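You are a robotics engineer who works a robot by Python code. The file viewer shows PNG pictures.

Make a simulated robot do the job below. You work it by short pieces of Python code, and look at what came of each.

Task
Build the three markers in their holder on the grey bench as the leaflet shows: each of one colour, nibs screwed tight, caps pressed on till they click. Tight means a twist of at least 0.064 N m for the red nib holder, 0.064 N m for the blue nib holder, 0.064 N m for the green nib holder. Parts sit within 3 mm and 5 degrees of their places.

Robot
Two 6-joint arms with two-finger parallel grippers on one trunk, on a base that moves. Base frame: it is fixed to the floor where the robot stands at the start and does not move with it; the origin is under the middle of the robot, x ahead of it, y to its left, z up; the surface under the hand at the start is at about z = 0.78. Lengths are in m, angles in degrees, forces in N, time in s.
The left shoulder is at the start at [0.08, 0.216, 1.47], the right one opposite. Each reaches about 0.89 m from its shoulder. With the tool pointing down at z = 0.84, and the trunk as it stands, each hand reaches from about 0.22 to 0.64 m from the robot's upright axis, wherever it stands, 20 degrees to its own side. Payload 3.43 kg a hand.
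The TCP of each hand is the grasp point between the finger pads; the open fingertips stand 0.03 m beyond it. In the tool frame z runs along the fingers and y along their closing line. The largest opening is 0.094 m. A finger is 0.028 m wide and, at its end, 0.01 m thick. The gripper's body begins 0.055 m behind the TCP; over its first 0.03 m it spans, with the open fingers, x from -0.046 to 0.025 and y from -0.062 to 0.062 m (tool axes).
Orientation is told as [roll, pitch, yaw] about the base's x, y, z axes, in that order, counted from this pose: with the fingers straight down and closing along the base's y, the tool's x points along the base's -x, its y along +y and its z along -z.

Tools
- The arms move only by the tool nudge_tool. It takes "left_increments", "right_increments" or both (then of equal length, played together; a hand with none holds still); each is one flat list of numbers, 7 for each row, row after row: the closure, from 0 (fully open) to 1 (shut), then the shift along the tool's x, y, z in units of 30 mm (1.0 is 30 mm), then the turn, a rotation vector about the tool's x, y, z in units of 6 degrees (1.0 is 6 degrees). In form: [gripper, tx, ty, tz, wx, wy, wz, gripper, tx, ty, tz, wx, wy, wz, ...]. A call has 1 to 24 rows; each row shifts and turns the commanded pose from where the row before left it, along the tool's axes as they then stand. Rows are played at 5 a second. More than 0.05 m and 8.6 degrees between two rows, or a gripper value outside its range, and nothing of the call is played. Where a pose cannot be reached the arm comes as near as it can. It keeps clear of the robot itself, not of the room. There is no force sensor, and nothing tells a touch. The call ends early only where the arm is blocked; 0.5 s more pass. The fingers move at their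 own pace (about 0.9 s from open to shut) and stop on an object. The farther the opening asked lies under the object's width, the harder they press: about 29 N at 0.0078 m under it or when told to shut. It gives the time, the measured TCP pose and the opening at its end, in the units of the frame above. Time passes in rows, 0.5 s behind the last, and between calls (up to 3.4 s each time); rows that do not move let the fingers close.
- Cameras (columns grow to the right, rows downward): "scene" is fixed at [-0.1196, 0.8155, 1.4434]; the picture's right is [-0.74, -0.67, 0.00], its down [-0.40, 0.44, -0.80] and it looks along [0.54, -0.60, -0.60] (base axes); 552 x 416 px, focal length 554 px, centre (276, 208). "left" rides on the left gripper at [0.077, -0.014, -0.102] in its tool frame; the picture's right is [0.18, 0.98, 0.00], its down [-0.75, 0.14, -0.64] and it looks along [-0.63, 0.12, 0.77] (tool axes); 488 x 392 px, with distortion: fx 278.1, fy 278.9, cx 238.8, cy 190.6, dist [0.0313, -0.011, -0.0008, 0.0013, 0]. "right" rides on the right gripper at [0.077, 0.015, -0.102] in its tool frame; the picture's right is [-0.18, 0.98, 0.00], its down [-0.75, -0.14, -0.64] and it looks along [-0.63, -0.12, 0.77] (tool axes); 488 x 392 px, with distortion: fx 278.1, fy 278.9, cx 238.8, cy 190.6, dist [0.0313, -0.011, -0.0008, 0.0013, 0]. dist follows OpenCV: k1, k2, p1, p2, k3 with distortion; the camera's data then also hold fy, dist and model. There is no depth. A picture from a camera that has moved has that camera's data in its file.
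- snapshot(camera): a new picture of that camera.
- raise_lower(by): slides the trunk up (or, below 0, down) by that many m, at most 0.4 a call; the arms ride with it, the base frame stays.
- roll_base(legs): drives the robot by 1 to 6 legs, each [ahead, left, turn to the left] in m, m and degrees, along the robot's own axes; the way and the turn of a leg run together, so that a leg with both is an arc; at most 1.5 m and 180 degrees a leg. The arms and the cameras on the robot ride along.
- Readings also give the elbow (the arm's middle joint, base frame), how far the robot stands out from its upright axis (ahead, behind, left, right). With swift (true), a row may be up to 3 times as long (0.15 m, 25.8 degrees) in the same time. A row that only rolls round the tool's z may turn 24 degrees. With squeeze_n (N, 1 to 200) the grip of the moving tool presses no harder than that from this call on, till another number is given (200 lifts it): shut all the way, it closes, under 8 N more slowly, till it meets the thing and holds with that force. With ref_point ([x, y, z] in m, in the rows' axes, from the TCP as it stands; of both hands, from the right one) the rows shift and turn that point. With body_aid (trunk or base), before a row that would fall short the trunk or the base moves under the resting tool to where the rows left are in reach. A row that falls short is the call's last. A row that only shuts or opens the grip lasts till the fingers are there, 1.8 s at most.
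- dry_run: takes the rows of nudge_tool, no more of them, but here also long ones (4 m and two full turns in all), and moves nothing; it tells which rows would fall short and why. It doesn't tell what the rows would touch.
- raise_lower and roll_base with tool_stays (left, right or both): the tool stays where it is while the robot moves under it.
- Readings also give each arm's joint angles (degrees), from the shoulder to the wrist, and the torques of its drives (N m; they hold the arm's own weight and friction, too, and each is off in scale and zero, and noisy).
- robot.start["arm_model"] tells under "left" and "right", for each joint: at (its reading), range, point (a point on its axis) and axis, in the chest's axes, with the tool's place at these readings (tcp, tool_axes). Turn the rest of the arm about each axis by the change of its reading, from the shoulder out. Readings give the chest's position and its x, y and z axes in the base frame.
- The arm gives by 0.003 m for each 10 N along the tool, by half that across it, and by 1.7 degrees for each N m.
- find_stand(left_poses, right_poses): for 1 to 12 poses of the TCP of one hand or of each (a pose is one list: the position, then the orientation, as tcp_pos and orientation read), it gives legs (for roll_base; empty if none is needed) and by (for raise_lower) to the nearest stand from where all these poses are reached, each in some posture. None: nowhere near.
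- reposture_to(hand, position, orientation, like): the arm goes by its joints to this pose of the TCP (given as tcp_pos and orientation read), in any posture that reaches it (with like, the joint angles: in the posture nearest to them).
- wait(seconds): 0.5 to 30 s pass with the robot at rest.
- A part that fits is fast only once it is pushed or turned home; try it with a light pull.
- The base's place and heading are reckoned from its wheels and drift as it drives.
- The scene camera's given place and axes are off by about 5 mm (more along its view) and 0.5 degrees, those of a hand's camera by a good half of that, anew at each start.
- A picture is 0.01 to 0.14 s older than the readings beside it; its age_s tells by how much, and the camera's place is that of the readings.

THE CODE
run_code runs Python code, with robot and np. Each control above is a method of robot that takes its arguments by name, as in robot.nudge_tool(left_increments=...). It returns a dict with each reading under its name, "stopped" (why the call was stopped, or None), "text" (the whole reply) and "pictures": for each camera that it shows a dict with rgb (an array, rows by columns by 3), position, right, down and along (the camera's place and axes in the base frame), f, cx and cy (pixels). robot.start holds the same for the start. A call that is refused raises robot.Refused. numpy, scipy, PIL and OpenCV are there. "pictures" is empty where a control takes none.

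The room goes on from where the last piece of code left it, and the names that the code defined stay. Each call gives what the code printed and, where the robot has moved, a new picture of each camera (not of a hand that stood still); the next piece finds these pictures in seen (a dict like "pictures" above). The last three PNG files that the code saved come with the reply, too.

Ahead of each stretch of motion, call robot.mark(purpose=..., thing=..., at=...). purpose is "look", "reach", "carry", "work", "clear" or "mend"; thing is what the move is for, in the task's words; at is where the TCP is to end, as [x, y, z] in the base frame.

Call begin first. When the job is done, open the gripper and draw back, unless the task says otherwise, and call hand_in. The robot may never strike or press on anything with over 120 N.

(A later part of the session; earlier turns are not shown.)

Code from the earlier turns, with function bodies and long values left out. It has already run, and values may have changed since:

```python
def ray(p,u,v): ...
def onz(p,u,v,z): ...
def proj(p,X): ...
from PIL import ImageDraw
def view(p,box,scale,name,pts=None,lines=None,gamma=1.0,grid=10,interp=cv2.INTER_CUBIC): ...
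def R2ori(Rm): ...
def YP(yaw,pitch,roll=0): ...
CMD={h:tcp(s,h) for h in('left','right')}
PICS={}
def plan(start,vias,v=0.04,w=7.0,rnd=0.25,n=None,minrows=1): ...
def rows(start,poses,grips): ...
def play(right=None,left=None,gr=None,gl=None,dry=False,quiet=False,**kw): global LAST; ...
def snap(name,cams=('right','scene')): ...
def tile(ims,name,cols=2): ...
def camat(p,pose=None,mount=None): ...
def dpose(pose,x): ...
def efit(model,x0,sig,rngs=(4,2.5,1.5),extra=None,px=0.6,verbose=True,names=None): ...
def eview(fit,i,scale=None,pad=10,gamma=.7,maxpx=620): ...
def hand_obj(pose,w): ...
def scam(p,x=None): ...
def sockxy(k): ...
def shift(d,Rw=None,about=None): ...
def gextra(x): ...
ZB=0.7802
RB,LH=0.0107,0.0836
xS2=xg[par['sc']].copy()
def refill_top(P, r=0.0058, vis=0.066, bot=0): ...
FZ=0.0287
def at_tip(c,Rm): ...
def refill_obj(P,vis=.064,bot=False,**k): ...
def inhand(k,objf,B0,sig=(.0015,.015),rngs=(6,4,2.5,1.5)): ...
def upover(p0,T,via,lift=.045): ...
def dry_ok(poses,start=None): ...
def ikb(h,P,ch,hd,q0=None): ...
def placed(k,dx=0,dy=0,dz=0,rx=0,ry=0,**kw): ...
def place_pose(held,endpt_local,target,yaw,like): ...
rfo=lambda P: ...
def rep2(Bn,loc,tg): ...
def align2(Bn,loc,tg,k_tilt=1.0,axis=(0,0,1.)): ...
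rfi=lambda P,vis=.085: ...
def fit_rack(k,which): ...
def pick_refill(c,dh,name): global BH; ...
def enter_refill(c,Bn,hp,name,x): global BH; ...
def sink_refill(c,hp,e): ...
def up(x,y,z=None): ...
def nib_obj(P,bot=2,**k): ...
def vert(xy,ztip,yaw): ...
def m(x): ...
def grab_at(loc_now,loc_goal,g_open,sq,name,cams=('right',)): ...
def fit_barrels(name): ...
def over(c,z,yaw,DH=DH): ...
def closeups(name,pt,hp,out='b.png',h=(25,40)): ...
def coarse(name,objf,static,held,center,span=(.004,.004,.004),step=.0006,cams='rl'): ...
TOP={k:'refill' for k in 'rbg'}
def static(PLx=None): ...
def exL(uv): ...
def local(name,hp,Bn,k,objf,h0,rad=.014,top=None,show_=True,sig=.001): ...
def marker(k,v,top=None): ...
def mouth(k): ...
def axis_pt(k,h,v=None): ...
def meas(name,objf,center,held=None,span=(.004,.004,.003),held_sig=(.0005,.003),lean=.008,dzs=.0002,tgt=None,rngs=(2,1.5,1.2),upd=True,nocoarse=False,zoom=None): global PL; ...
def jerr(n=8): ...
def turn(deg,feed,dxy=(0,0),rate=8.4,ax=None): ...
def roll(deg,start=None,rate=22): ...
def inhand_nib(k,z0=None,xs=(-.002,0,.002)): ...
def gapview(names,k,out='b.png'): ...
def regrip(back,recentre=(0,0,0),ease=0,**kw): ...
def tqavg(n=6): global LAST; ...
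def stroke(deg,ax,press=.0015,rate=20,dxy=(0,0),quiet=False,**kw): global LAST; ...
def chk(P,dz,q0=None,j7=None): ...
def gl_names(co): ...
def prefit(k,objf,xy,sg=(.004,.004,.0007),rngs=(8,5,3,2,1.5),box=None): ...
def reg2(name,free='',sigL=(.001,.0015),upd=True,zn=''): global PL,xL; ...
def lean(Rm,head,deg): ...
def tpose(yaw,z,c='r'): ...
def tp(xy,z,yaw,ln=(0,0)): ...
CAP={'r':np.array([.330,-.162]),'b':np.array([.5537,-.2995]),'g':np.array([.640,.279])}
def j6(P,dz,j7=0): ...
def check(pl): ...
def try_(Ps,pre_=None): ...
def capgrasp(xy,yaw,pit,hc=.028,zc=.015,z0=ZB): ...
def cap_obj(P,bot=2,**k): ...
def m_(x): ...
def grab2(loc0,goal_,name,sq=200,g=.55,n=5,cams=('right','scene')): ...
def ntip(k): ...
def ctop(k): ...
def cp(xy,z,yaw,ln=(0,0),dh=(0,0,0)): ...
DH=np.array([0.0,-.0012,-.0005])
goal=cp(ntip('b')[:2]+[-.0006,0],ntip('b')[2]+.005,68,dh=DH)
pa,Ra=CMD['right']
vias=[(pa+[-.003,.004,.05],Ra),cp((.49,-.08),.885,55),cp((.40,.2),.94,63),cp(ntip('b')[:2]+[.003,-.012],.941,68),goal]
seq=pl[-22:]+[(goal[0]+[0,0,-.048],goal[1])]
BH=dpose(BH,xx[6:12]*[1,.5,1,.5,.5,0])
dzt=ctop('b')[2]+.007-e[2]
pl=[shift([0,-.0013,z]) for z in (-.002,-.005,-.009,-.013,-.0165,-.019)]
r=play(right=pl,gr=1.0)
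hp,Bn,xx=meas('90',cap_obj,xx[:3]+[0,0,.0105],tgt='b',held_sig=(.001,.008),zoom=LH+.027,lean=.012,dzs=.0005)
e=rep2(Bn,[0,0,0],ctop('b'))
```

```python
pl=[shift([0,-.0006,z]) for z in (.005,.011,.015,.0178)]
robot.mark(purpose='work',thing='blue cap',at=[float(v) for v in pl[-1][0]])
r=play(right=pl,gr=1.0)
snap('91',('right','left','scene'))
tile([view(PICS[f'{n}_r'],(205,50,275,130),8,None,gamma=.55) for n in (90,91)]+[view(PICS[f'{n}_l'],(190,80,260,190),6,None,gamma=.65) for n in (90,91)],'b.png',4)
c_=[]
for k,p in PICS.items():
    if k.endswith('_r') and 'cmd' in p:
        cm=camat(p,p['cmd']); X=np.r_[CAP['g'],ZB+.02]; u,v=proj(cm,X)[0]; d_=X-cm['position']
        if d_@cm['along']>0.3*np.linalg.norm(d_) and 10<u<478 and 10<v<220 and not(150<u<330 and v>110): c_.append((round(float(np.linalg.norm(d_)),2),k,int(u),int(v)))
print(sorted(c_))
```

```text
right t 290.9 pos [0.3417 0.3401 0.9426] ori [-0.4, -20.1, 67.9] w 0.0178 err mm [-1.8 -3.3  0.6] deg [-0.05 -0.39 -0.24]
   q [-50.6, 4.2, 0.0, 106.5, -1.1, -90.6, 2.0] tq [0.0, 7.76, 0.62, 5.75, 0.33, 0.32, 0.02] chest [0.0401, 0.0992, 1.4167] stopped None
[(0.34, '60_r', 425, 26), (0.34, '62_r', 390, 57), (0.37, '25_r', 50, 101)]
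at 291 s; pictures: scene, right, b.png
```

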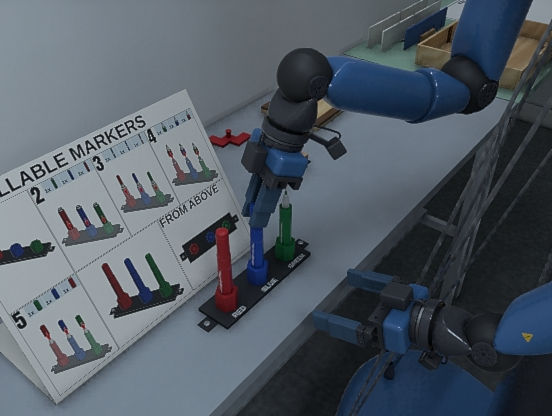

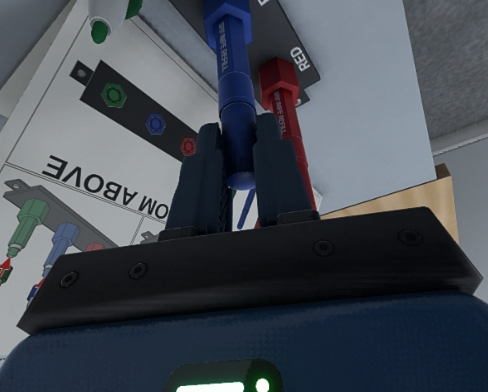

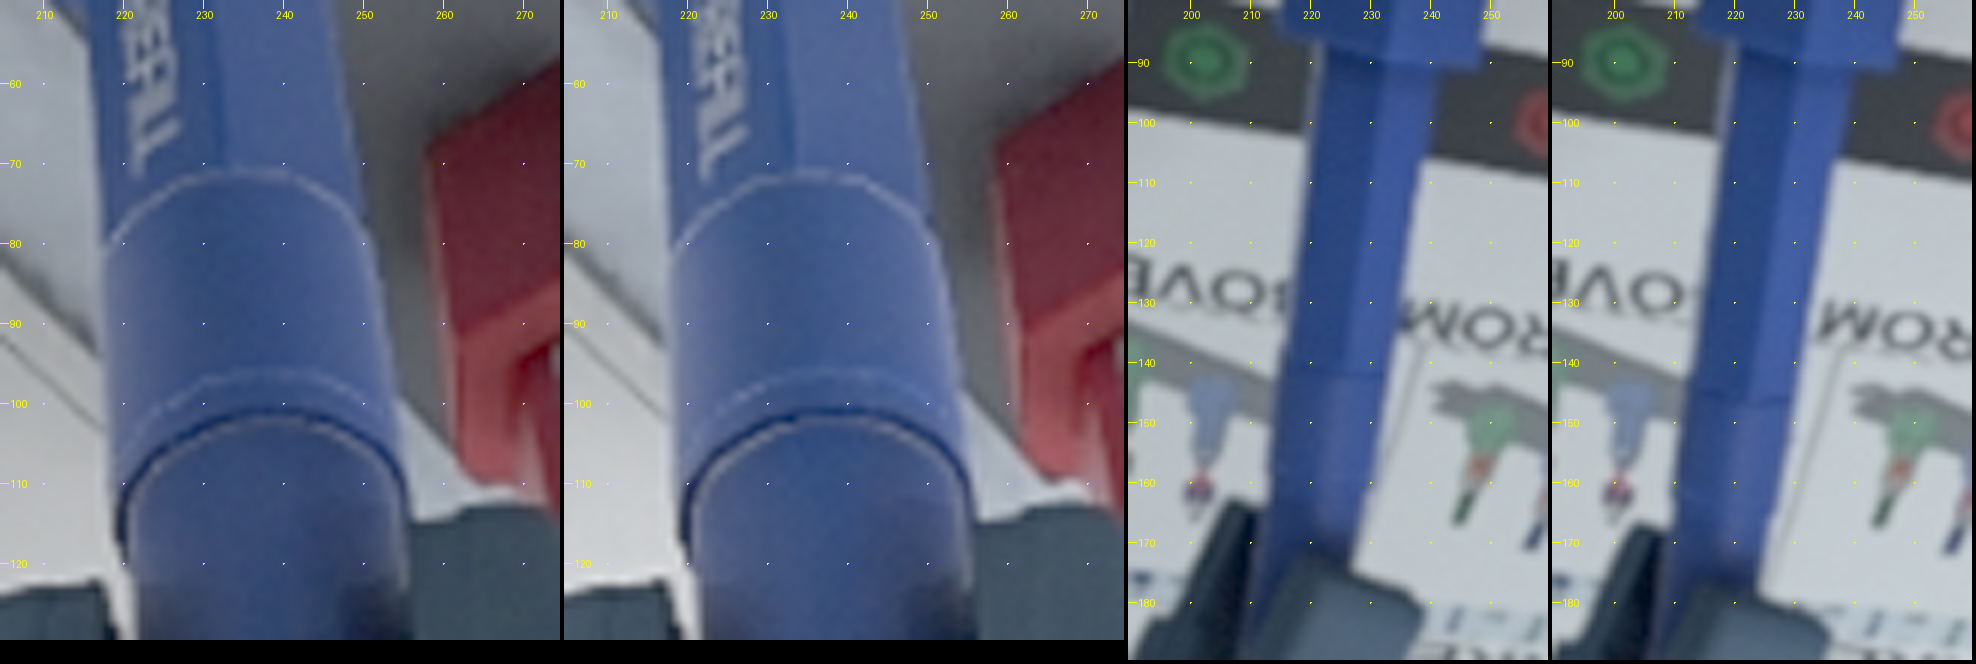

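```python
TOP['b']='cap'
ks=['25_r','60_r','2_r','3_r','4_r','5_r']
ims=[]
for k in ks:
    p=PICS[k]; cm=camat(p,p['cmd']); im=view(p,(0,0,488,270),2,None,gamma=.7,grid=40); d=ImageDraw.Draw(im)
    X=np.r_[CAP['g'],ZB]; 
    if (X-cm['position'])@cm['along']>0:
        u,v=proj(cm,X)[0]; d.ellipse([2*u-6,2*v-6,2*u+6,2*v+6],outline='magenta')
    ims.append(im); print(k,p['cmd'][0].round(3),R2ori(p['cmd'][1]).round(0))
tile(ims,'a.png',2)
```

```text
25_r [0.436 0.241 0.985] [ 0. -8. 92.]
60_r [0.347 0.348 0.913] [   0.    0. -128.]
2_r [ 0.53  -0.087  1.01 ] [-0. -0. -0.]
3_r [ 0.457 -0.065  0.887] [ 0. 38. 82.]
4_r [ 0.454 -0.084  0.825] [ 0. 38. 82.]
5_r [ 0.496 -0.053  0.839] [ -0.  32. 110.]
at 291 s; pictures: a.png
```

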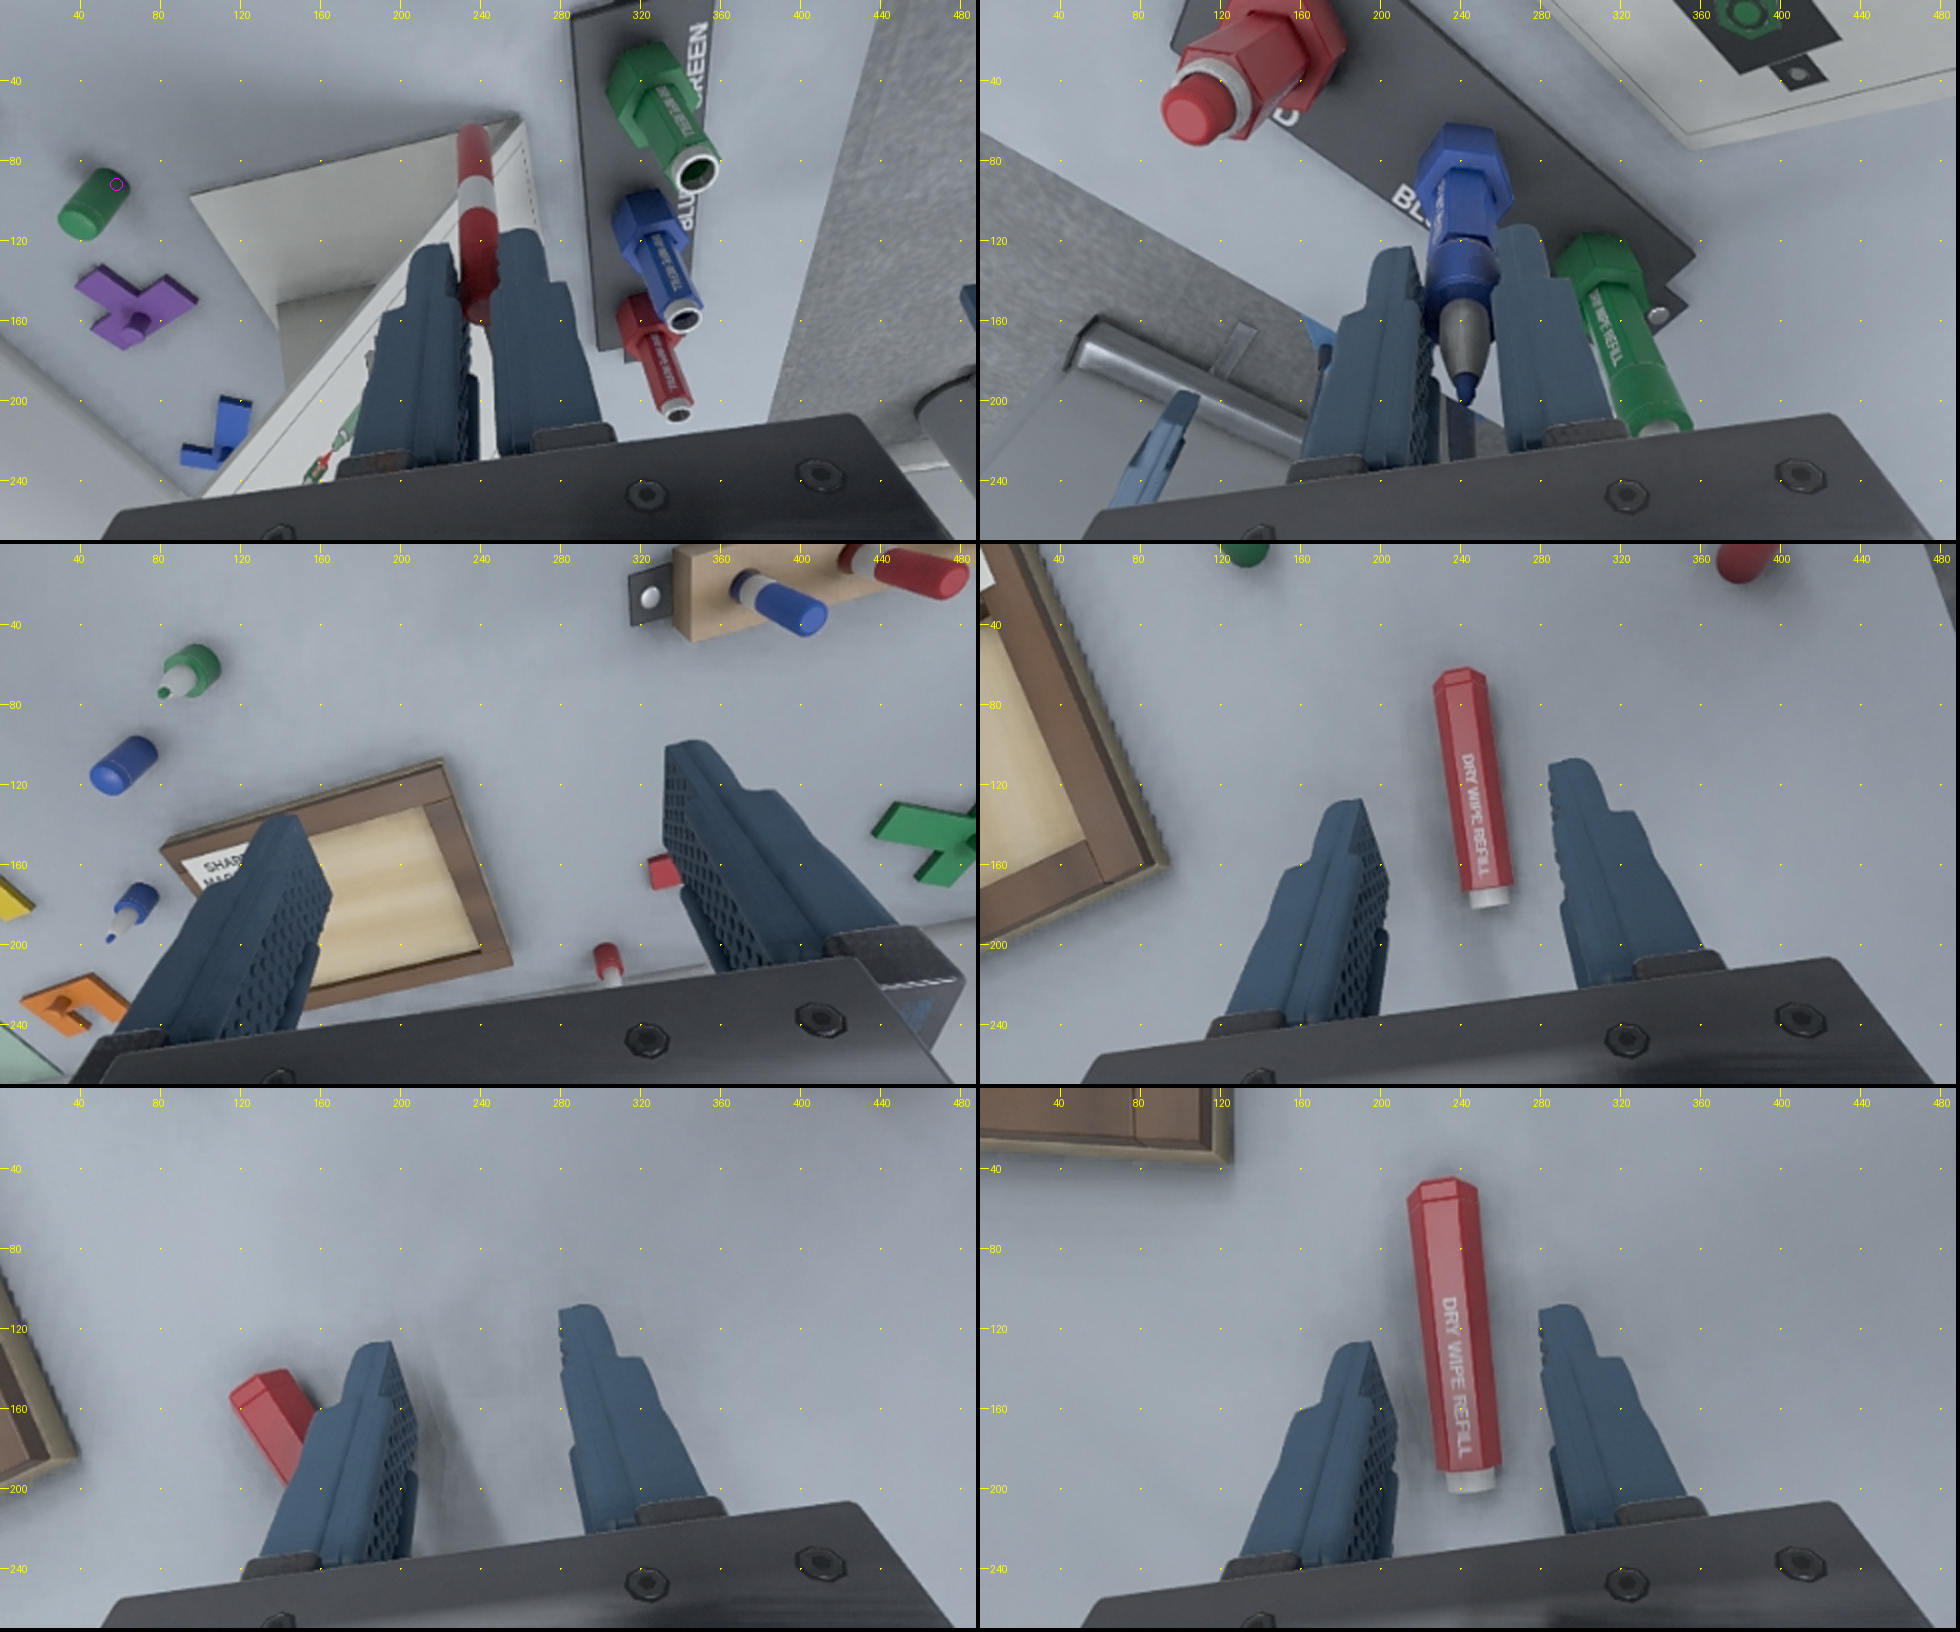

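```python
p=PICS['25_r']; cm=camat(p,p['cmd'])
A_=onz(cm,260,58,ZB); B_=onz(cm,95,98,ZB); C_=onz(cm,138,151,ZB); print('front',A_.round(4),'back',B_.round(4),'inner',C_.round(4))
for uv in ((99,151),(52,132),(38,142),(46,163)): print('purple',onz(cm,*uv,ZB+.005).round(3))
cs=scam(PICS['86_s'],xS2); print('scene front corner',onz(cs,252,253,ZB).round(4))
o,d_=ray(cs,186,89)
for y in (.28,.29,.30): print('top',(o+d_*(y-o[1])/d_[1]).round(4))
for uv in ((101,248),(150,186)):
    o2,d2=ray(cm,*uv); print('edge at y=.29',(o2+d2*(.29-o2[1])/d2[1]).round(3), 'on face',[(o2+d2*t).round(3) for t in [(.41+.565*(o2[2]-.78)-o2[0])/(d2[0]-.565*d2[2])]])
def m_(x): return [(cm,[cap_obj(up(*x)),hand_obj(p['cmd'],p['w'])])]
xx,sd,ft=efit(m_,CAP['g'],[.004,.004],rngs=(5,3,2),names=['x','y']); CAP['g']=xx
box=np.array([[x,y,z] for x in(-.046,.025) for y in(-.062,.062) for z in(-.055,-.085)])
for yaw,pit in ((90,-30),(100,-30),(100,-35),(110,-30),(110,-35)):
    G=capgrasp(CAP['g'],yaw,pit); W=box@G[1].T+G[0]; i=W[:,0]<.63
    print(yaw,pit,'max y near leaflet',W[i][W[i][:,1].argmax()].round(3),'cam',(G[0]+G[1]@[.077,.015,-.102]).round(3),chk(G,0,j7=-70))
```

```text
front [0.4142 0.2786 0.7802] back [0.6041 0.2919 0.7802] inner [0.5891 0.373  0.7802]
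purple [0.636 0.36  0.785]
purple [0.676 0.323 0.785]
purple [0.702 0.334 0.785]
purple [0.715 0.368 0.785]
scene front corner [0.4027 0.3017 0.7802]
top [0.5705 0.28   1.0374]
top [0.5577 0.29   1.0449]
top [0.545  0.3    1.0524]
edge at y=.29 [0.532 0.29  0.984] on face [array([0.527, 0.284, 0.988])]
edge at y=.29 [0.51  0.29  0.935] on face [array([0.504, 0.28 , 0.946])]
rms px [(54, 0.16)]
x=0.6423±0.0002; y=0.2776±0.0001
90 -30 max y near leaflet [0.58  0.282 0.892] cam [0.627 0.152 0.871] (array([ -8.5,  31.9,   0. ,  41.1,  30.2, -61.4, -74. ]), np.float64(0.0))
100 -30 max y near leaflet [0.58  0.272 0.892] cam [0.649 0.152 0.871] (array([ -7.7,  38.3,   0. ,  29.2,  32.7, -62.1, -87. ]), np.float64(0.0))
100 -35 max y near leaflet [0.582 0.264 0.892] cam [0.65  0.147 0.86 ] (array([ -6. ,  39.1,   0. ,  25.5,  39.3, -60.7, -93.1]), np.float64(0.0))
110 -30 max y near leaflet [0.582 0.261 0.892] cam [0.671 0.155 0.871] (array([  -7.4,   47. ,    0. ,   12.5,   34.7,  -59.4, -100.8]), np.float64(5.86))
110 -35 max y near leaflet [0.585 0.254 0.892] cam [0.673 0.15  0.86 ] (array([  -5.9,   46.1,    0. ,   12.5,   40.2,  -60.1, -105.2]), np.float64(9.58))
at 291 s; pictures: none, as the robot has not moved
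```

```python
dn=[shift([0.0003,0,z]) for z in (-.003,-.0058)]
keep=CMD['right']; CMD['right']=dn[-1]
pa,Ra=CMD['right']
G=capgrasp(CAP['g']+[.002,.001],97,-35); pre=(G[0]+G[1]@[0,0,-.047],G[1]); print(pre[0])
vias=[(pa+[-.002,-.008,.052],Ra),(np.array([.41,.2,.98]),YP(78,-24)),(np.array([.60,.185,.91]),YP(94,-34)),(pre[0]+G[1]@[0,0,-.025],G[1]),pre]
pl=plan(CMD['right'],vias,v=.036,w=6); o_=check(pl); CMD['right']=keep
def leafgap(Q,w=.04):
    pts=np.r_[box,[[x,y*(w/2+t),z] for x in(-.014,.014) for y in(-1,1) for z,t in((.029,.01),(0,.018),(-.05,.026))],[[.1,y,z] for y in(-.01,.04) for z in(-.08,-.125)]]
    W=pts@Q[1].T+Q[0]
    dy=(.2786+(W[:,0]-.414)*.07)-W[:,1]; df=(.41+.565*(W[:,2]-.78)-W[:,0])*.87; db=W[:,0]-(.604-.175*(W[:,2]-.78))
    return np.max([dy,df,db,W[:,2]-1.045],0).min()
print([round(leafgap(Q),3) for Q in pl+[G]])
print(np.array([Q[0]+Q[1]@[.014,0,FZ] for Q in pl]).round(3)[:6])
seq=dn+pl+[G,(G[0]+[0,-.02,.04],G[1]),capgrasp((.55,.2),95,-35,z0=.88),capgrasp((.40,.23),90,-35,z0=.94),capgrasp(ntip('g')[:2],88,-35,z0=.93),capgrasp(ntip('g')[:2],88,-35,z0=.88)]
print(len(seq)); tx=robot.dry_run(right_increments=rows(CMD['right'],seq[-24:],np.ones(len(seq[-24:]))))['text']; print(tx)
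```

```text
[0.64862657 0.24332145 0.85898743]
16 rows; min [-50.  -6.   0.  51.  -1. -99. -83.   0.] max [ -0.5  29.4   0.  123.6  35.3 -72.8   1.6   0. ]
[np.float64(0.099), np.float64(0.111), np.float64(0.109), np.float64(0.095), np.float64(0.08), np.float64(0.061), np.float64(0.054), np.float64(0.062), np.float64(0.059), np.float64(0.065), np.float64(0.071), np.float64(0.074), np.float64(0.065), np.float64(0.048), np.float64(0.033), np.float64(0.025), np.float64(0.012)]
[[0.342 0.338 0.918]
 [0.342 0.333 0.943]
 [0.351 0.312 0.955]
 [0.367 0.281 0.953]
 [0.384 0.25  0.951]
 [0.404 0.226 0.947]]
24
every row is in reach
at 291 s; pictures: scene
```

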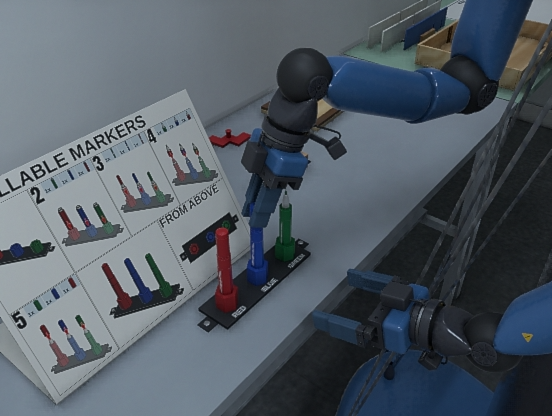

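```python
robot.mark(purpose='clear',thing='blue cap',at=[float(v) for v in dn[-1][0]])
r=play(right=dn+[dn[-1]]*2,gr=[1,1,1,.6])
robot.mark(purpose='reach',thing='green cap',at=[float(v) for v in pre[0]])
r=play(right=pl,gr=.6)
snap('92',('right','left','scene'))
loc,ft,hp=prefit('92_r',cap_obj,CAP['g'])
tile([eview(ft,0)],'a.png',1)
```

```text
right t 292.2 pos [0.3414 0.3404 0.9359] ori [-0.2, -20.1, 67.9] w 0.0381 err mm [-2.4 -3.  -0.3] deg [ 0.02 -0.21 -0.17]
   q [-50.5, 3.9, 0.0, 105.6, -0.9, -89.4, 2.0] tq [0.77, 8.47, 0.67, 5.56, 0.04, 0.37, -0.04] chest [0.0399, 0.0991, 1.4168] stopped None
right t 295.8 pos [0.6465 0.2378 0.8593] ori [0.2, -34.9, 96.8] w 0.0381 err mm [-2.1 -5.5  0.3] deg [-0.12  0.15 -0.09]
   q [-3.2, 28.7, 0.0, 51.7, 35.1, -73.2, -82.5] tq [0.24, 12.99, 0.58, 5.46, 0.4, 0.11, 0.03] chest [0.0397, 0.0991, 1.4168] stopped None
rms px [(107, 0.28)]
x=0.0003±0.0001; y=-0.0038±0.0005; z=-0.0003±0.0003; rx=0.0004±0.0020; ry=0.0003±0.0018; rz=0.0000±0.0020
loc mm [13.37  1.88 86.43]
at 296 s; pictures: scene, right, a.png
```

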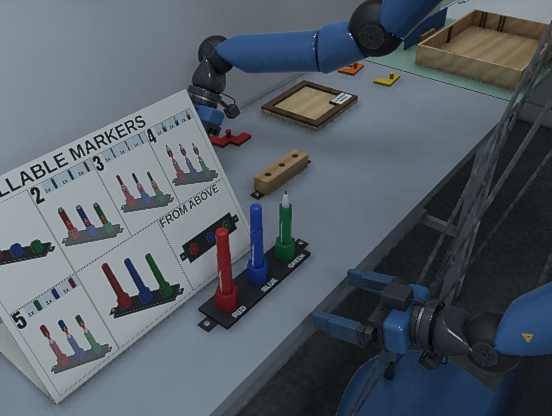

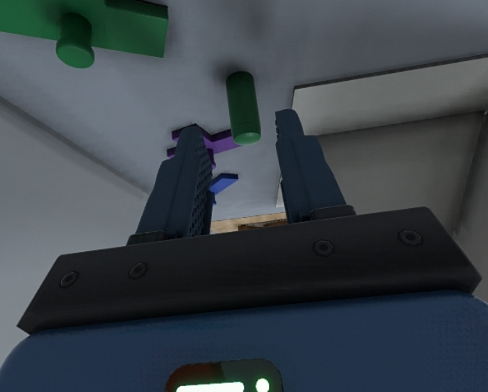

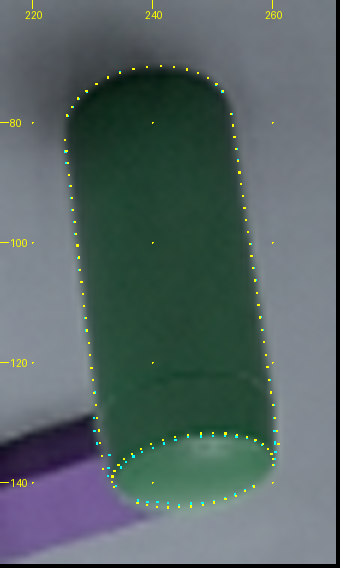

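```python
cm=camat(PICS['92_r'],hp); print('corner',onz(cm,294,87,ZB).round(4))
goal_=np.array([.0155,0.0003,.038]); p_,R_=CMD['right']
Gt=(hp[0]+R_@(loc[0]-goal_),R_); print(Gt[0],'gap',leafgap(Gt,.038)); assert onz(cm,294,87,ZB)[0]<.607
robot.mark(purpose='reach',thing='green cap',at=[float(v) for v in p_+R_@(loc[0]-goal_)])
r=grab2(loc[0],goal_,'93',g=.6)
P,ft=inhand('93_r',cap_obj,(goal_,R_.T),sig=(.002,.008),rngs=(5,3,2,1.5)); print((P[0]*1000).round(2),np.degrees((R_@P[1])[:2,2]).round(2))
tile([eview(ft,0)],'a.png',1)
BH=(P[0],R_.T); Rcap=R_.copy()
xx,ft=reg2('92','b',zn='b'); xx,ft=reg2('92','b',sigL=(.0005,.001))
tile([eview(ft,0,maxpx=800),eview(ft,1,maxpx=800)],'b.png',2)
```

```text
corner [0.603  0.2921 0.7802]
[0.64372226 0.26859261 0.82020131] gap 0.011796961823038354
every row is in reach
right t 297.9 pos [0.641  0.2666 0.8203] ori [0.1, -35.0, 96.8] w 0.0183 err mm [-2.5 -5.8 -0.2] deg [-0.01  0.08 -0.14]
   q [-6.4, 35.6, 0.0, 32.1, 38.1, -61.1, -88.0] tq [0.26, 14.33, 0.64, 4.72, 0.45, 0.05, -0.02] chest [0.04, 0.0991, 1.4168] stopped None
rms px [(65, 0.23)]
x=0.0001±0.0003; y=-0.0004±0.0002; z=0.0001±0.0005; rx=0.0001±0.0063; ry=0.0110±0.0062; rz=-0.0000±0.0010
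[15.63 -0.08 38.13] [-0.08  0.62]
rms px [(473, 0.29), (398, 0.26)]
dL [-0.11  0.31 -0.04] [-0.01  0.01 -0.02] dS [ 0.07 -0.02 -0.08] dZNIB [0.  0.4 0. ]
r [-1.  -0.5  0.6 -2.7 15.9] -1.4
b [-1.5  0.3  0.5  4.7 15.8] 1.5
g [ 1.1 -0.2  1.3  2.6 -6. ] -5.1
rms px [(470, 0.29), (397, 0.26)]
dL [ 0.03 -0.02 -0.02] [ 0.01  0.01 -0.01] dS [ 0.05 -0.02 -0.1 ] dZNIB [0. 0. 0.]
r [-1.  -0.5  0.6 -2.6 16. ] -0.9
b [-1.6  0.2  0.7  4.8 16.3] 1.4
g [ 1.1 -0.2  1.3  3.3 -6. ] -4.7
at 298 s; pictures: scene, right, a.png, b.png
```

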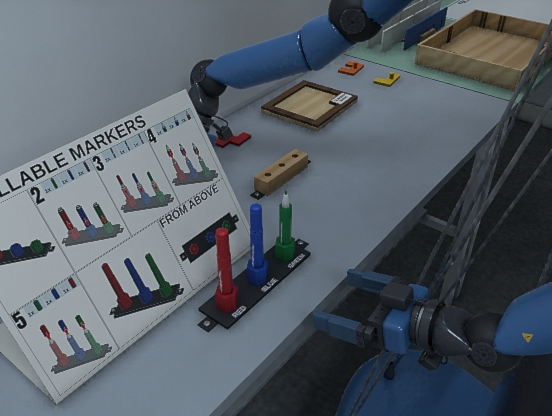

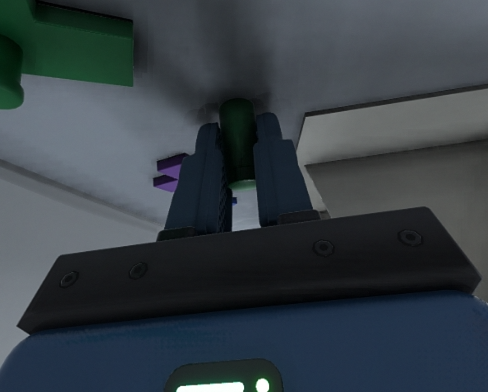

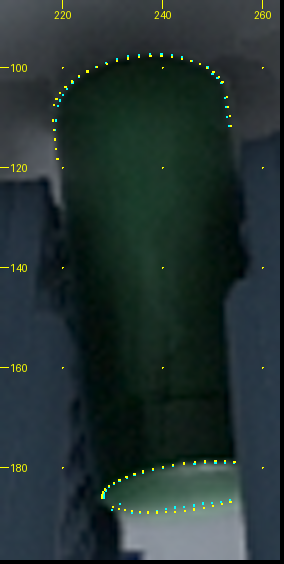

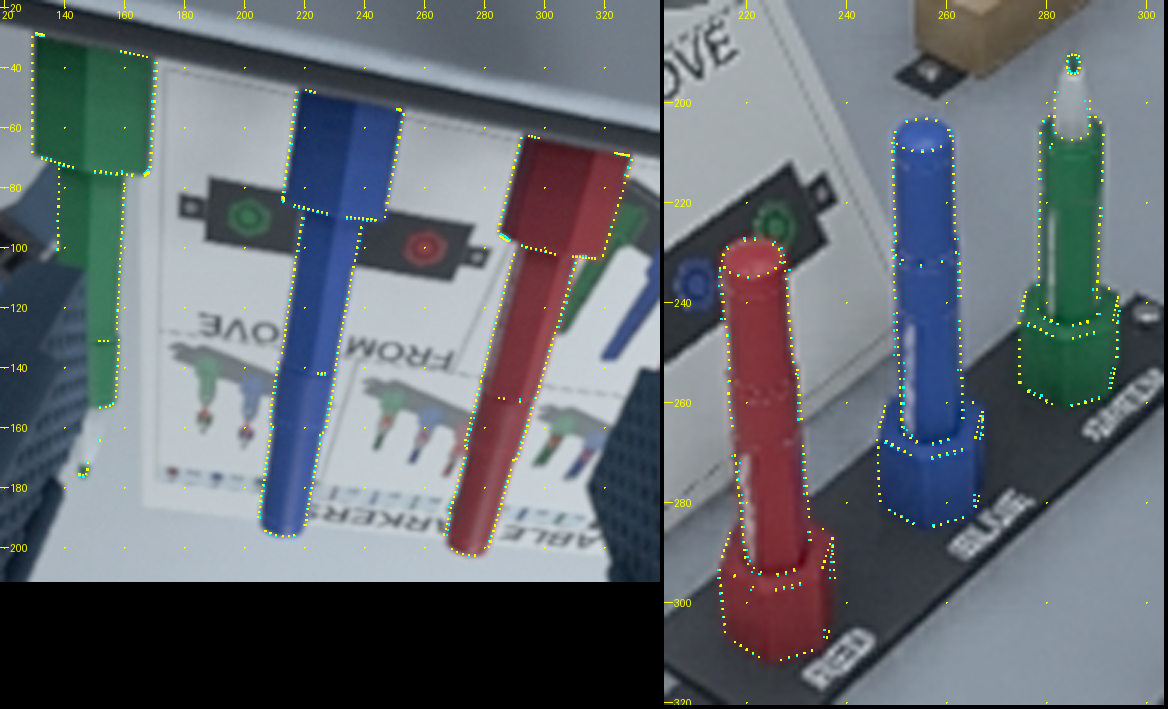

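```python
DH=np.array([0.0015,-.0025,-.0008])
goal=cp(ntip('g')[:2],ntip('g')[2]+.005,88,dh=DH); print(ntip('g'),sockxy('g'))
pa,Ra=CMD['right']
vias=[(pa+[.002,-.03,.045],Ra),cp((.56,.21),.885,95),cp((.42,.235),.938,90),cp(ntip('g')[:2]+[.008,-.004],.941,88),goal]
pl=plan(CMD['right'],vias,v=.035,w=7); o_=check(pl)
print(np.array([np.r_[Q[0]+Q[1]@BH[0],leafgap(Q,.019)] for Q in pl]).round(3))
seq=pl[-22:]+[(goal[0]+[0,0,-.048],goal[1])]
r=robot.dry_run(right_increments=rows(CMD['right'],seq,np.ones(len(seq)))); print(r['text']); assert 'every row' in r['text']
assert min(leafgap(Q,.019) for Q in pl)>.018
robot.mark(purpose='carry',thing='green cap',at=[float(v) for v in goal[0]])
r=play(right=pl,gr=1.0)
snap('94',('right','left','scene'))
hp,Bn,xx=meas('94',cap_obj,DH,tgt='g',held_sig=(.0007,.008),zoom=LH+.05)
e=rep2(Bn,[0,0,0],ntip('g'))
```

```text
[0.35246299 0.27049372 0.92381018] [0.35213375 0.27113768]
14 rows; min [-35. -11.   0.  38.  19. -91. -86.   0.] max [ -3.3  33.7   0.  124.6  37.1 -64.5 -31.3   0. ]
[[0.643 0.274 0.791 0.022]
 [0.643 0.261 0.811 0.027]
 [0.631 0.246 0.834 0.03 ]
 [0.607 0.233 0.851 0.039]
 [0.582 0.223 0.868 0.048]
 [0.556 0.217 0.884 0.052]
 [0.527 0.217 0.897 0.051]
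 [0.498 0.221 0.909 0.044]
 [0.468 0.227 0.92  0.038]
 [0.438 0.232 0.931 0.045]
 [0.408 0.242 0.938 0.066]
 [0.379 0.256 0.94  0.088]
 [0.359 0.268 0.938 0.105]
 [0.351 0.273 0.93  0.108]]
every row is in reach
right t 301.1 pos [0.3469 0.2615 0.9696] ori [-0.1, -35.0, 88.0] w 0.0182 err mm [-3.7 -2.4 -0.2] deg [-0.   -0.08 -0.06]
   q [-35.0, -11.9, 0.0, 123.7, 18.6, -82.0, -31.2] tq [1.09, 4.04, 0.57, 5.79, 0.34, 0.63, -0.09] chest [0.04, 0.099, 1.4168] stopped None
rms [(269, 0.29), (838, 0.28), (416, 0.25)] hand d [ 0.52  0.03 -1.83] [0.02 0.02 0.04] held d [-0.51  0.42 -1.43] [-0.01 -0.05  0.01] xr 1.03
barrel g [ 1.  -0.1  1.2  4.6 -5.2] -5.3
end [0.351  0.2726 0.9292] off mm [-1.37  2.24  5.5 ] tilt deg [ 0.03 -0.07]
at 301 s; pictures: scene, right, a.png
```

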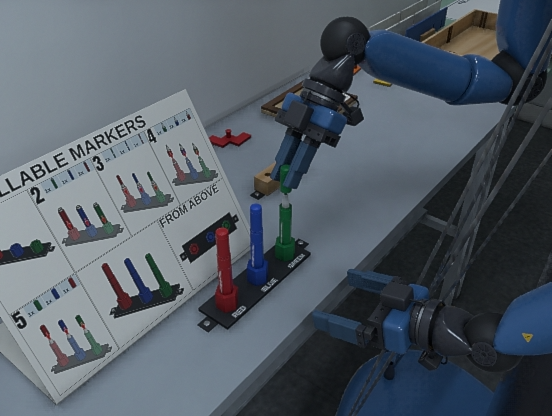

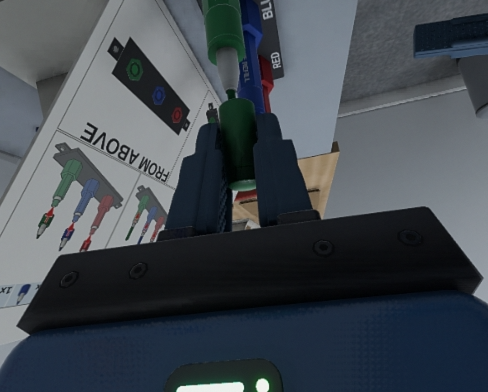

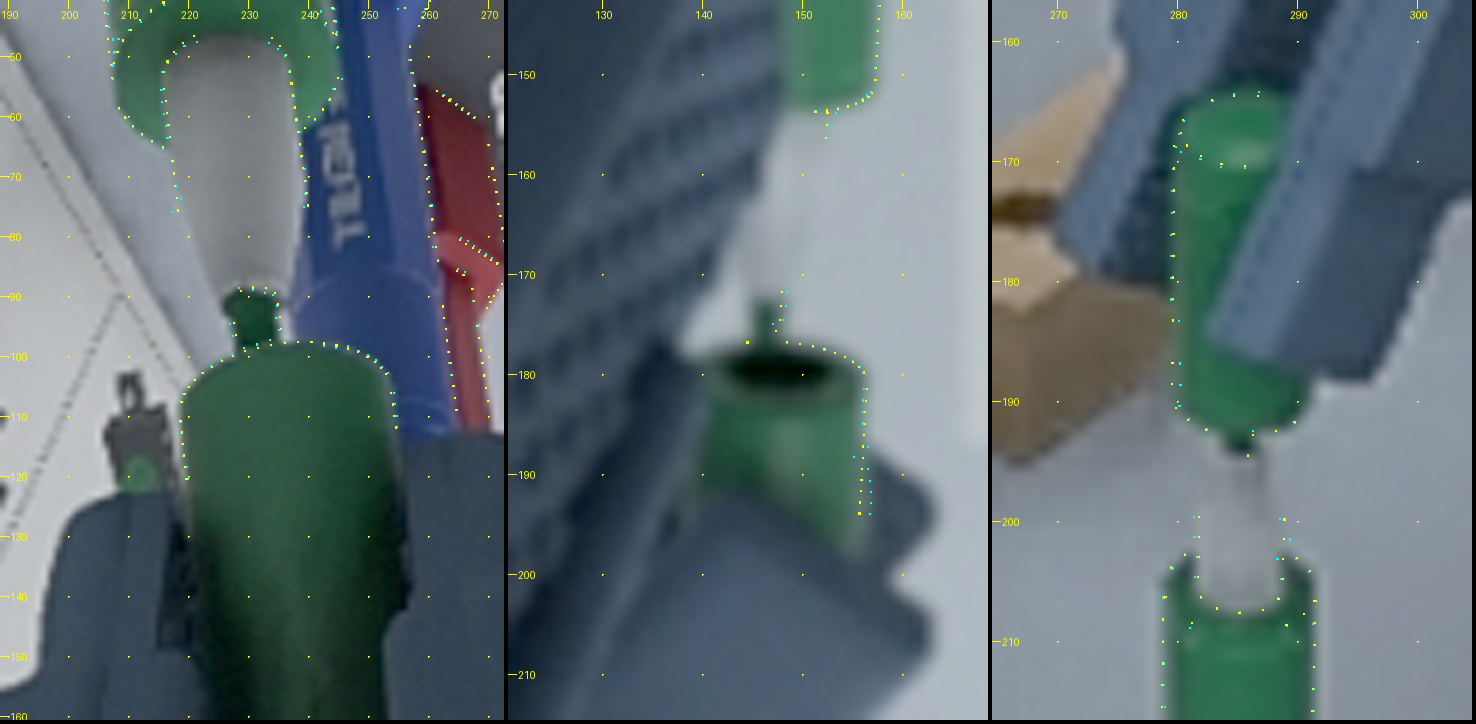

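```python
BH=dpose(BH,xx[6:12]*[1,.5,.7,.5,.5,0])
dzt=ctop('g')[2]+.007-e[2]; print(dzt)
pl=[shift([.0016,-.0012,z]) for z in (-.001,-.004,-.009,-.015,-.020,-.024,dzt)]
robot.mark(purpose='carry',thing='green cap',at=[float(v) for v in pl[-1][0]])
r=play(right=pl,gr=1.0)
snap('95',('right','left','scene'))
hp,Bn,xx=meas('95',cap_obj,xx[:3],tgt='g',held_sig=(.0005,.006),zoom=LH+.027,lean=.012)
e=rep2(Bn,[0,0,0],ctop('g')); print(sockxy('g'))
```

```text
-0.027298637334600584
right t 302.9 pos [0.351 0.258 0.942] ori [0.0, -35.0, 88.0] w 0.0182 err mm [-1.2 -4.7 -0.5] deg [-0.  0. -0.]
   q [-34.2, -13.0, 0.0, 119.6, 19.3, -77.3, -33.6] tq [0.29, 3.82, 0.66, 5.81, 0.25, 0.68, -0.02] chest [0.0398, 0.099, 1.4168] stopped None
rms [(275, 0.32), (830, 0.28), (404, 0.26)] hand d [ 1.21 -1.72 -2.04] [0.09 0.13 0.01] held d [ 0.3  -0.1  -0.33] [ 0.02 -0.14 -0.02] xr 0.6
barrel g [ 0.9 -0.   1.2 12.  -1.9] -5.1
end [0.3535 0.2695 0.9015] off mm [ 0.74 -0.31  6.6 ] tilt deg [ 0.1  -0.26]
[0.35213375 0.27113768]
at 303 s; pictures: scene, right, a.png
```

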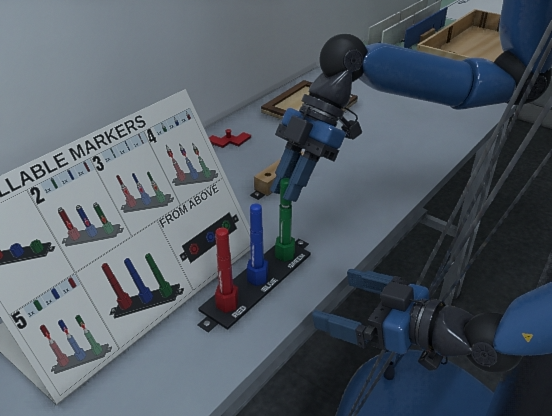

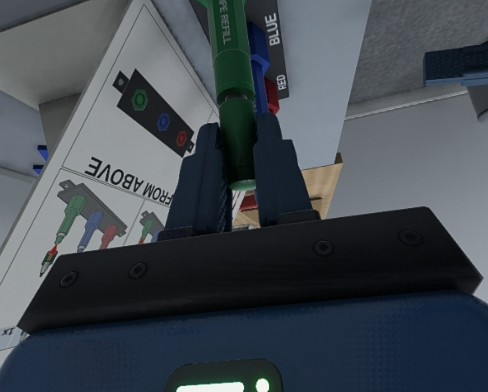

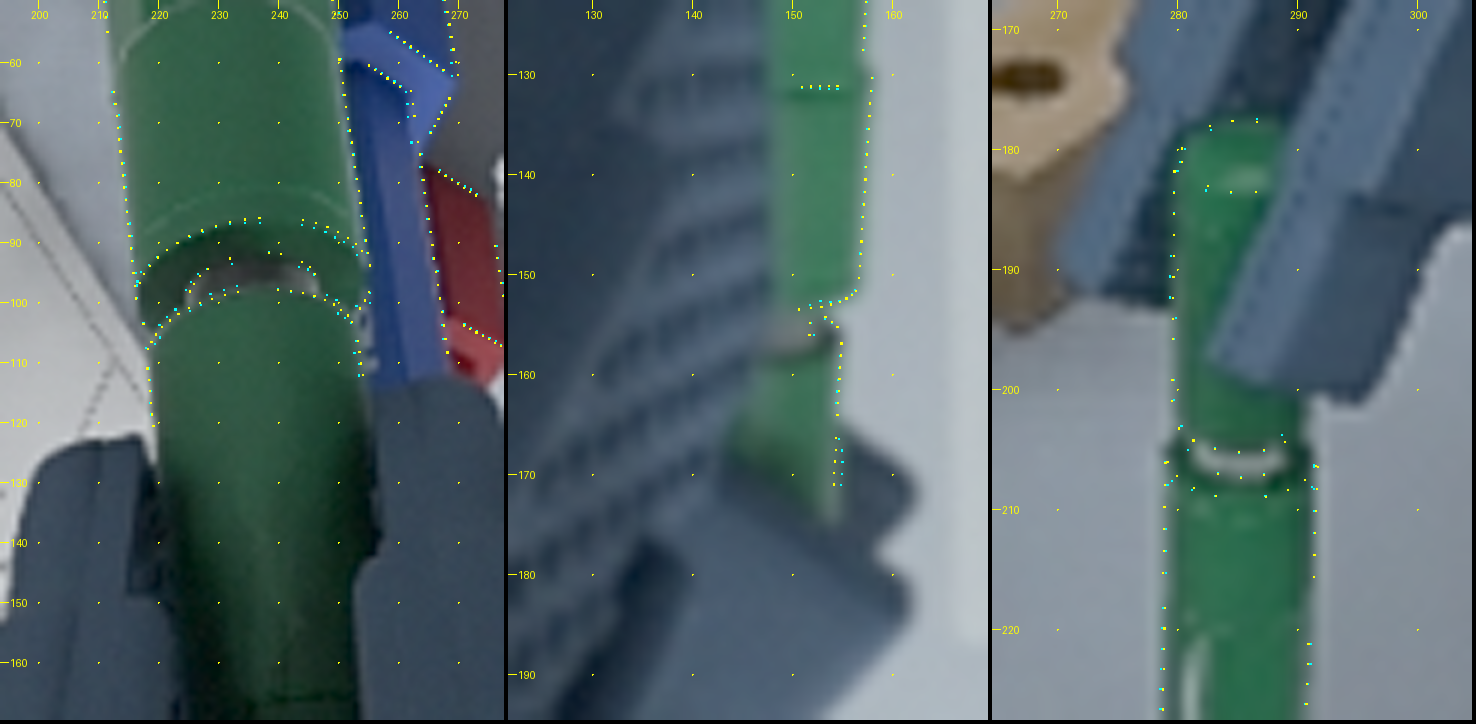

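```python
pl=[shift([-.0005,0,z]) for z in (-.002,-.005,-.009,-.013,-.016,-.018)]
robot.mark(purpose='work',thing='green cap',at=[float(v) for v in pl[-1][0]])
r=play(right=pl,gr=1.0)
snap('96',('right','left','scene'))
hp,Bn,xx=meas('96',cap_obj,xx[:3]+[0,0,.0105],tgt='g',held_sig=(.001,.008),zoom=LH+.027,lean=.012,dzs=.0005)
e=rep2(Bn,[0,0,0],ctop('g'))
tile([view(PICS[f'{n}_r'],(205,45,275,125),8,None,gamma=.55) for n in (95,96)],'b.png',2)
```

```text
right t 304.6 pos [0.3502 0.2582 0.9357] ori [-0.3, -35.6, 88.0] w 0.0182 err mm [-1.5 -4.5 11.2] deg [ 0.59 -0.27 -0.17]
   q [-34.0, -13.2, 0.0, 118.2, 19.9, -75.3, -34.5] tq [0.15, -1.27, 0.74, -1.31, -0.94, -1.39, -0.07] chest [0.0371, 0.0998, 1.4171] stopped None
rms [(274, 0.3), (821, 0.29), (392, 0.27)] hand d [1.77 0.01 9.75] [0.31 0.1  0.01] held d [ 0.98 -0.11 -0.7 ] [ 0.04 -0.24 -0.03] xr 0.19
barrel g [0.8 0.3 1.1 9.2 2.3] -6.1
end [0.3536 0.2707 0.8952] off mm [0.46 0.24 0.36] tilt deg [ 0.04 -0.58]
at 305 s; pictures: scene, right, a.png, b.png
```

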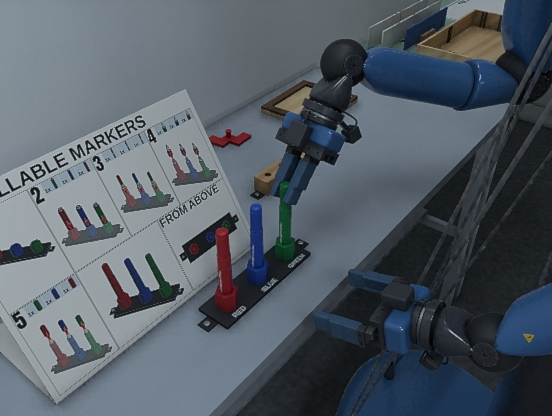

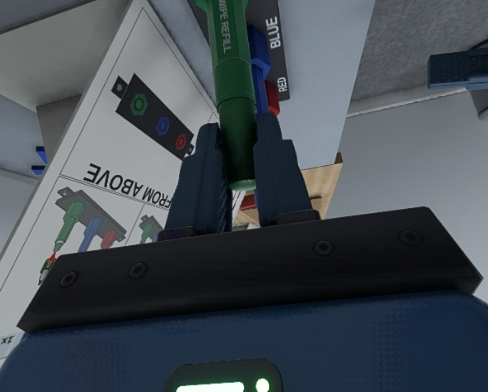

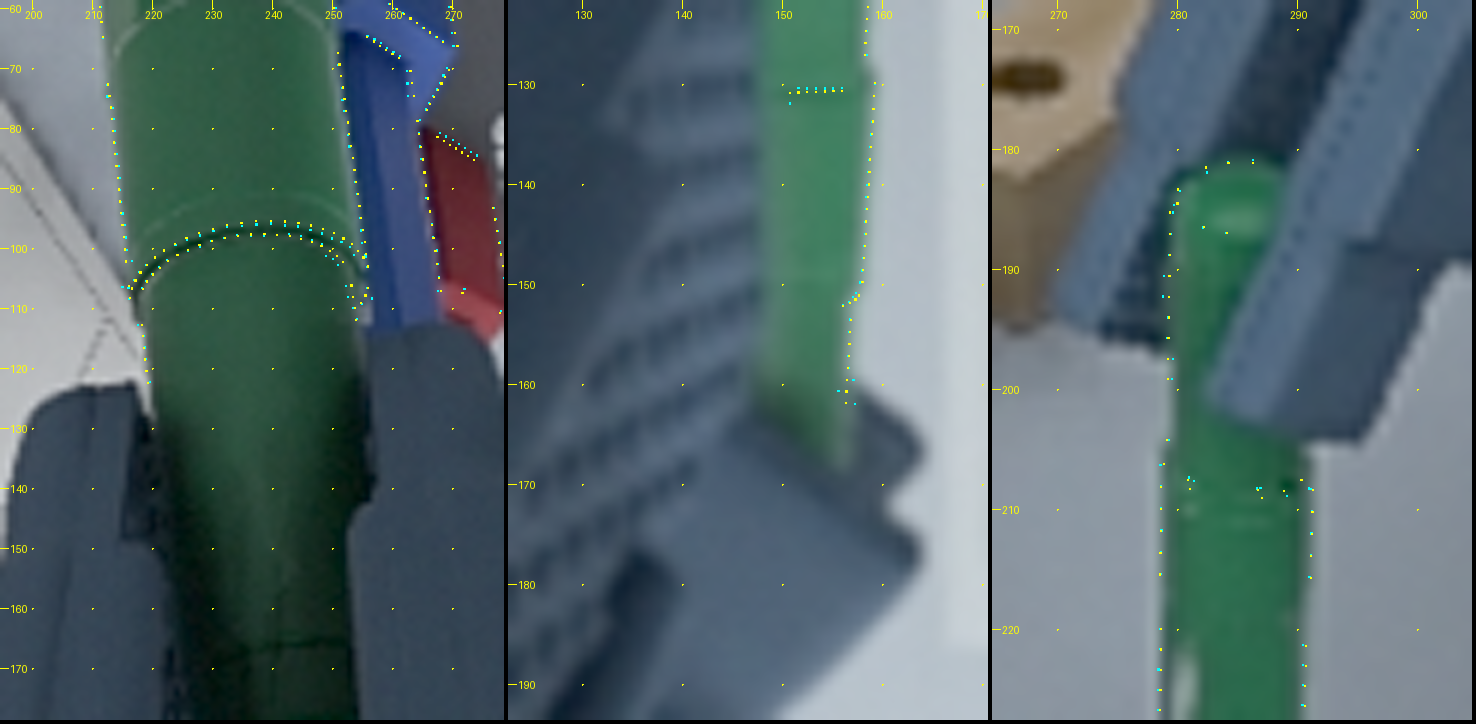

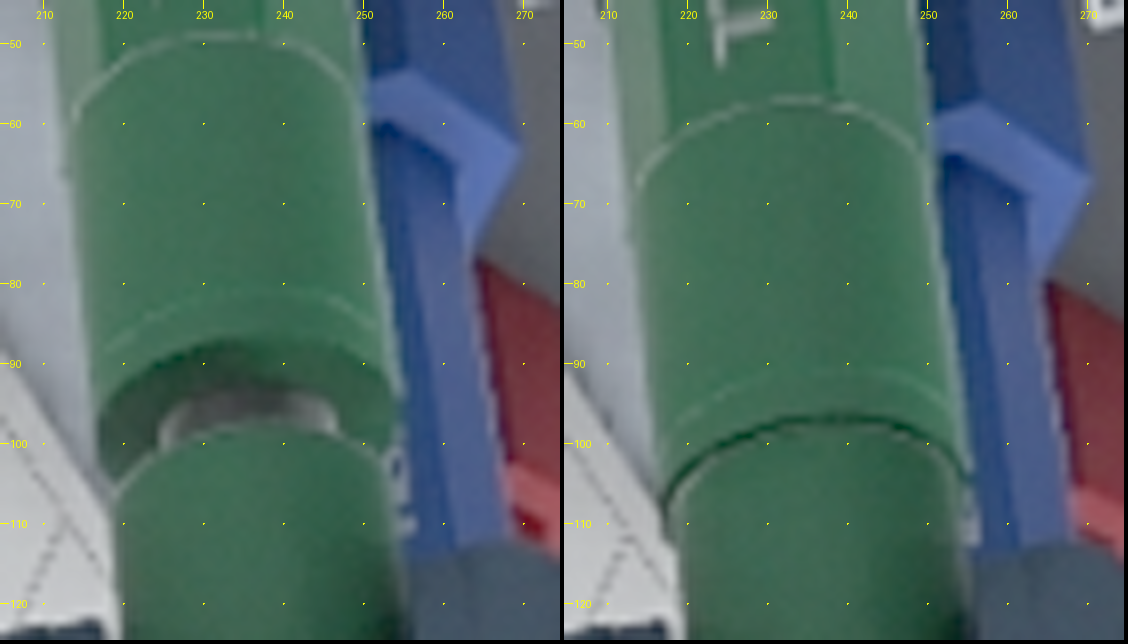

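```python
pl=[shift([0,0,z]) for z in (.005,.011,.015,.0172)]
robot.mark(purpose='work',thing='green cap',at=[float(v) for v in pl[-1][0]])
r=play(right=pl,gr=1.0)
snap('97',('right','left','scene'))
tile([view(PICS[f'{n}_r'],(205,45,275,125),8,None,gamma=.55) for n in (96,97)]+[view(PICS[f'{n}_l'],(120,65,190,175),6,None,gamma=.65) for n in (96,97)],'b.png',4)
```

```text
right t 305.8 pos [0.3513 0.2589 0.944 ] ori [0.0, -35.1, 88.1] w 0.0182 err mm [-0.4 -3.8  2.3] deg [ 0.1 -0.   0.1]
   q [-34.3, -12.9, 0.0, 119.8, 19.2, -77.5, -33.4] tq [-0.01, 4.43, 0.57, 6.08, 0.22, 0.57, 0.03] chest [0.0386, 0.1014, 1.4166] stopped None
at 306 s; pictures: scene, right, b.png
```

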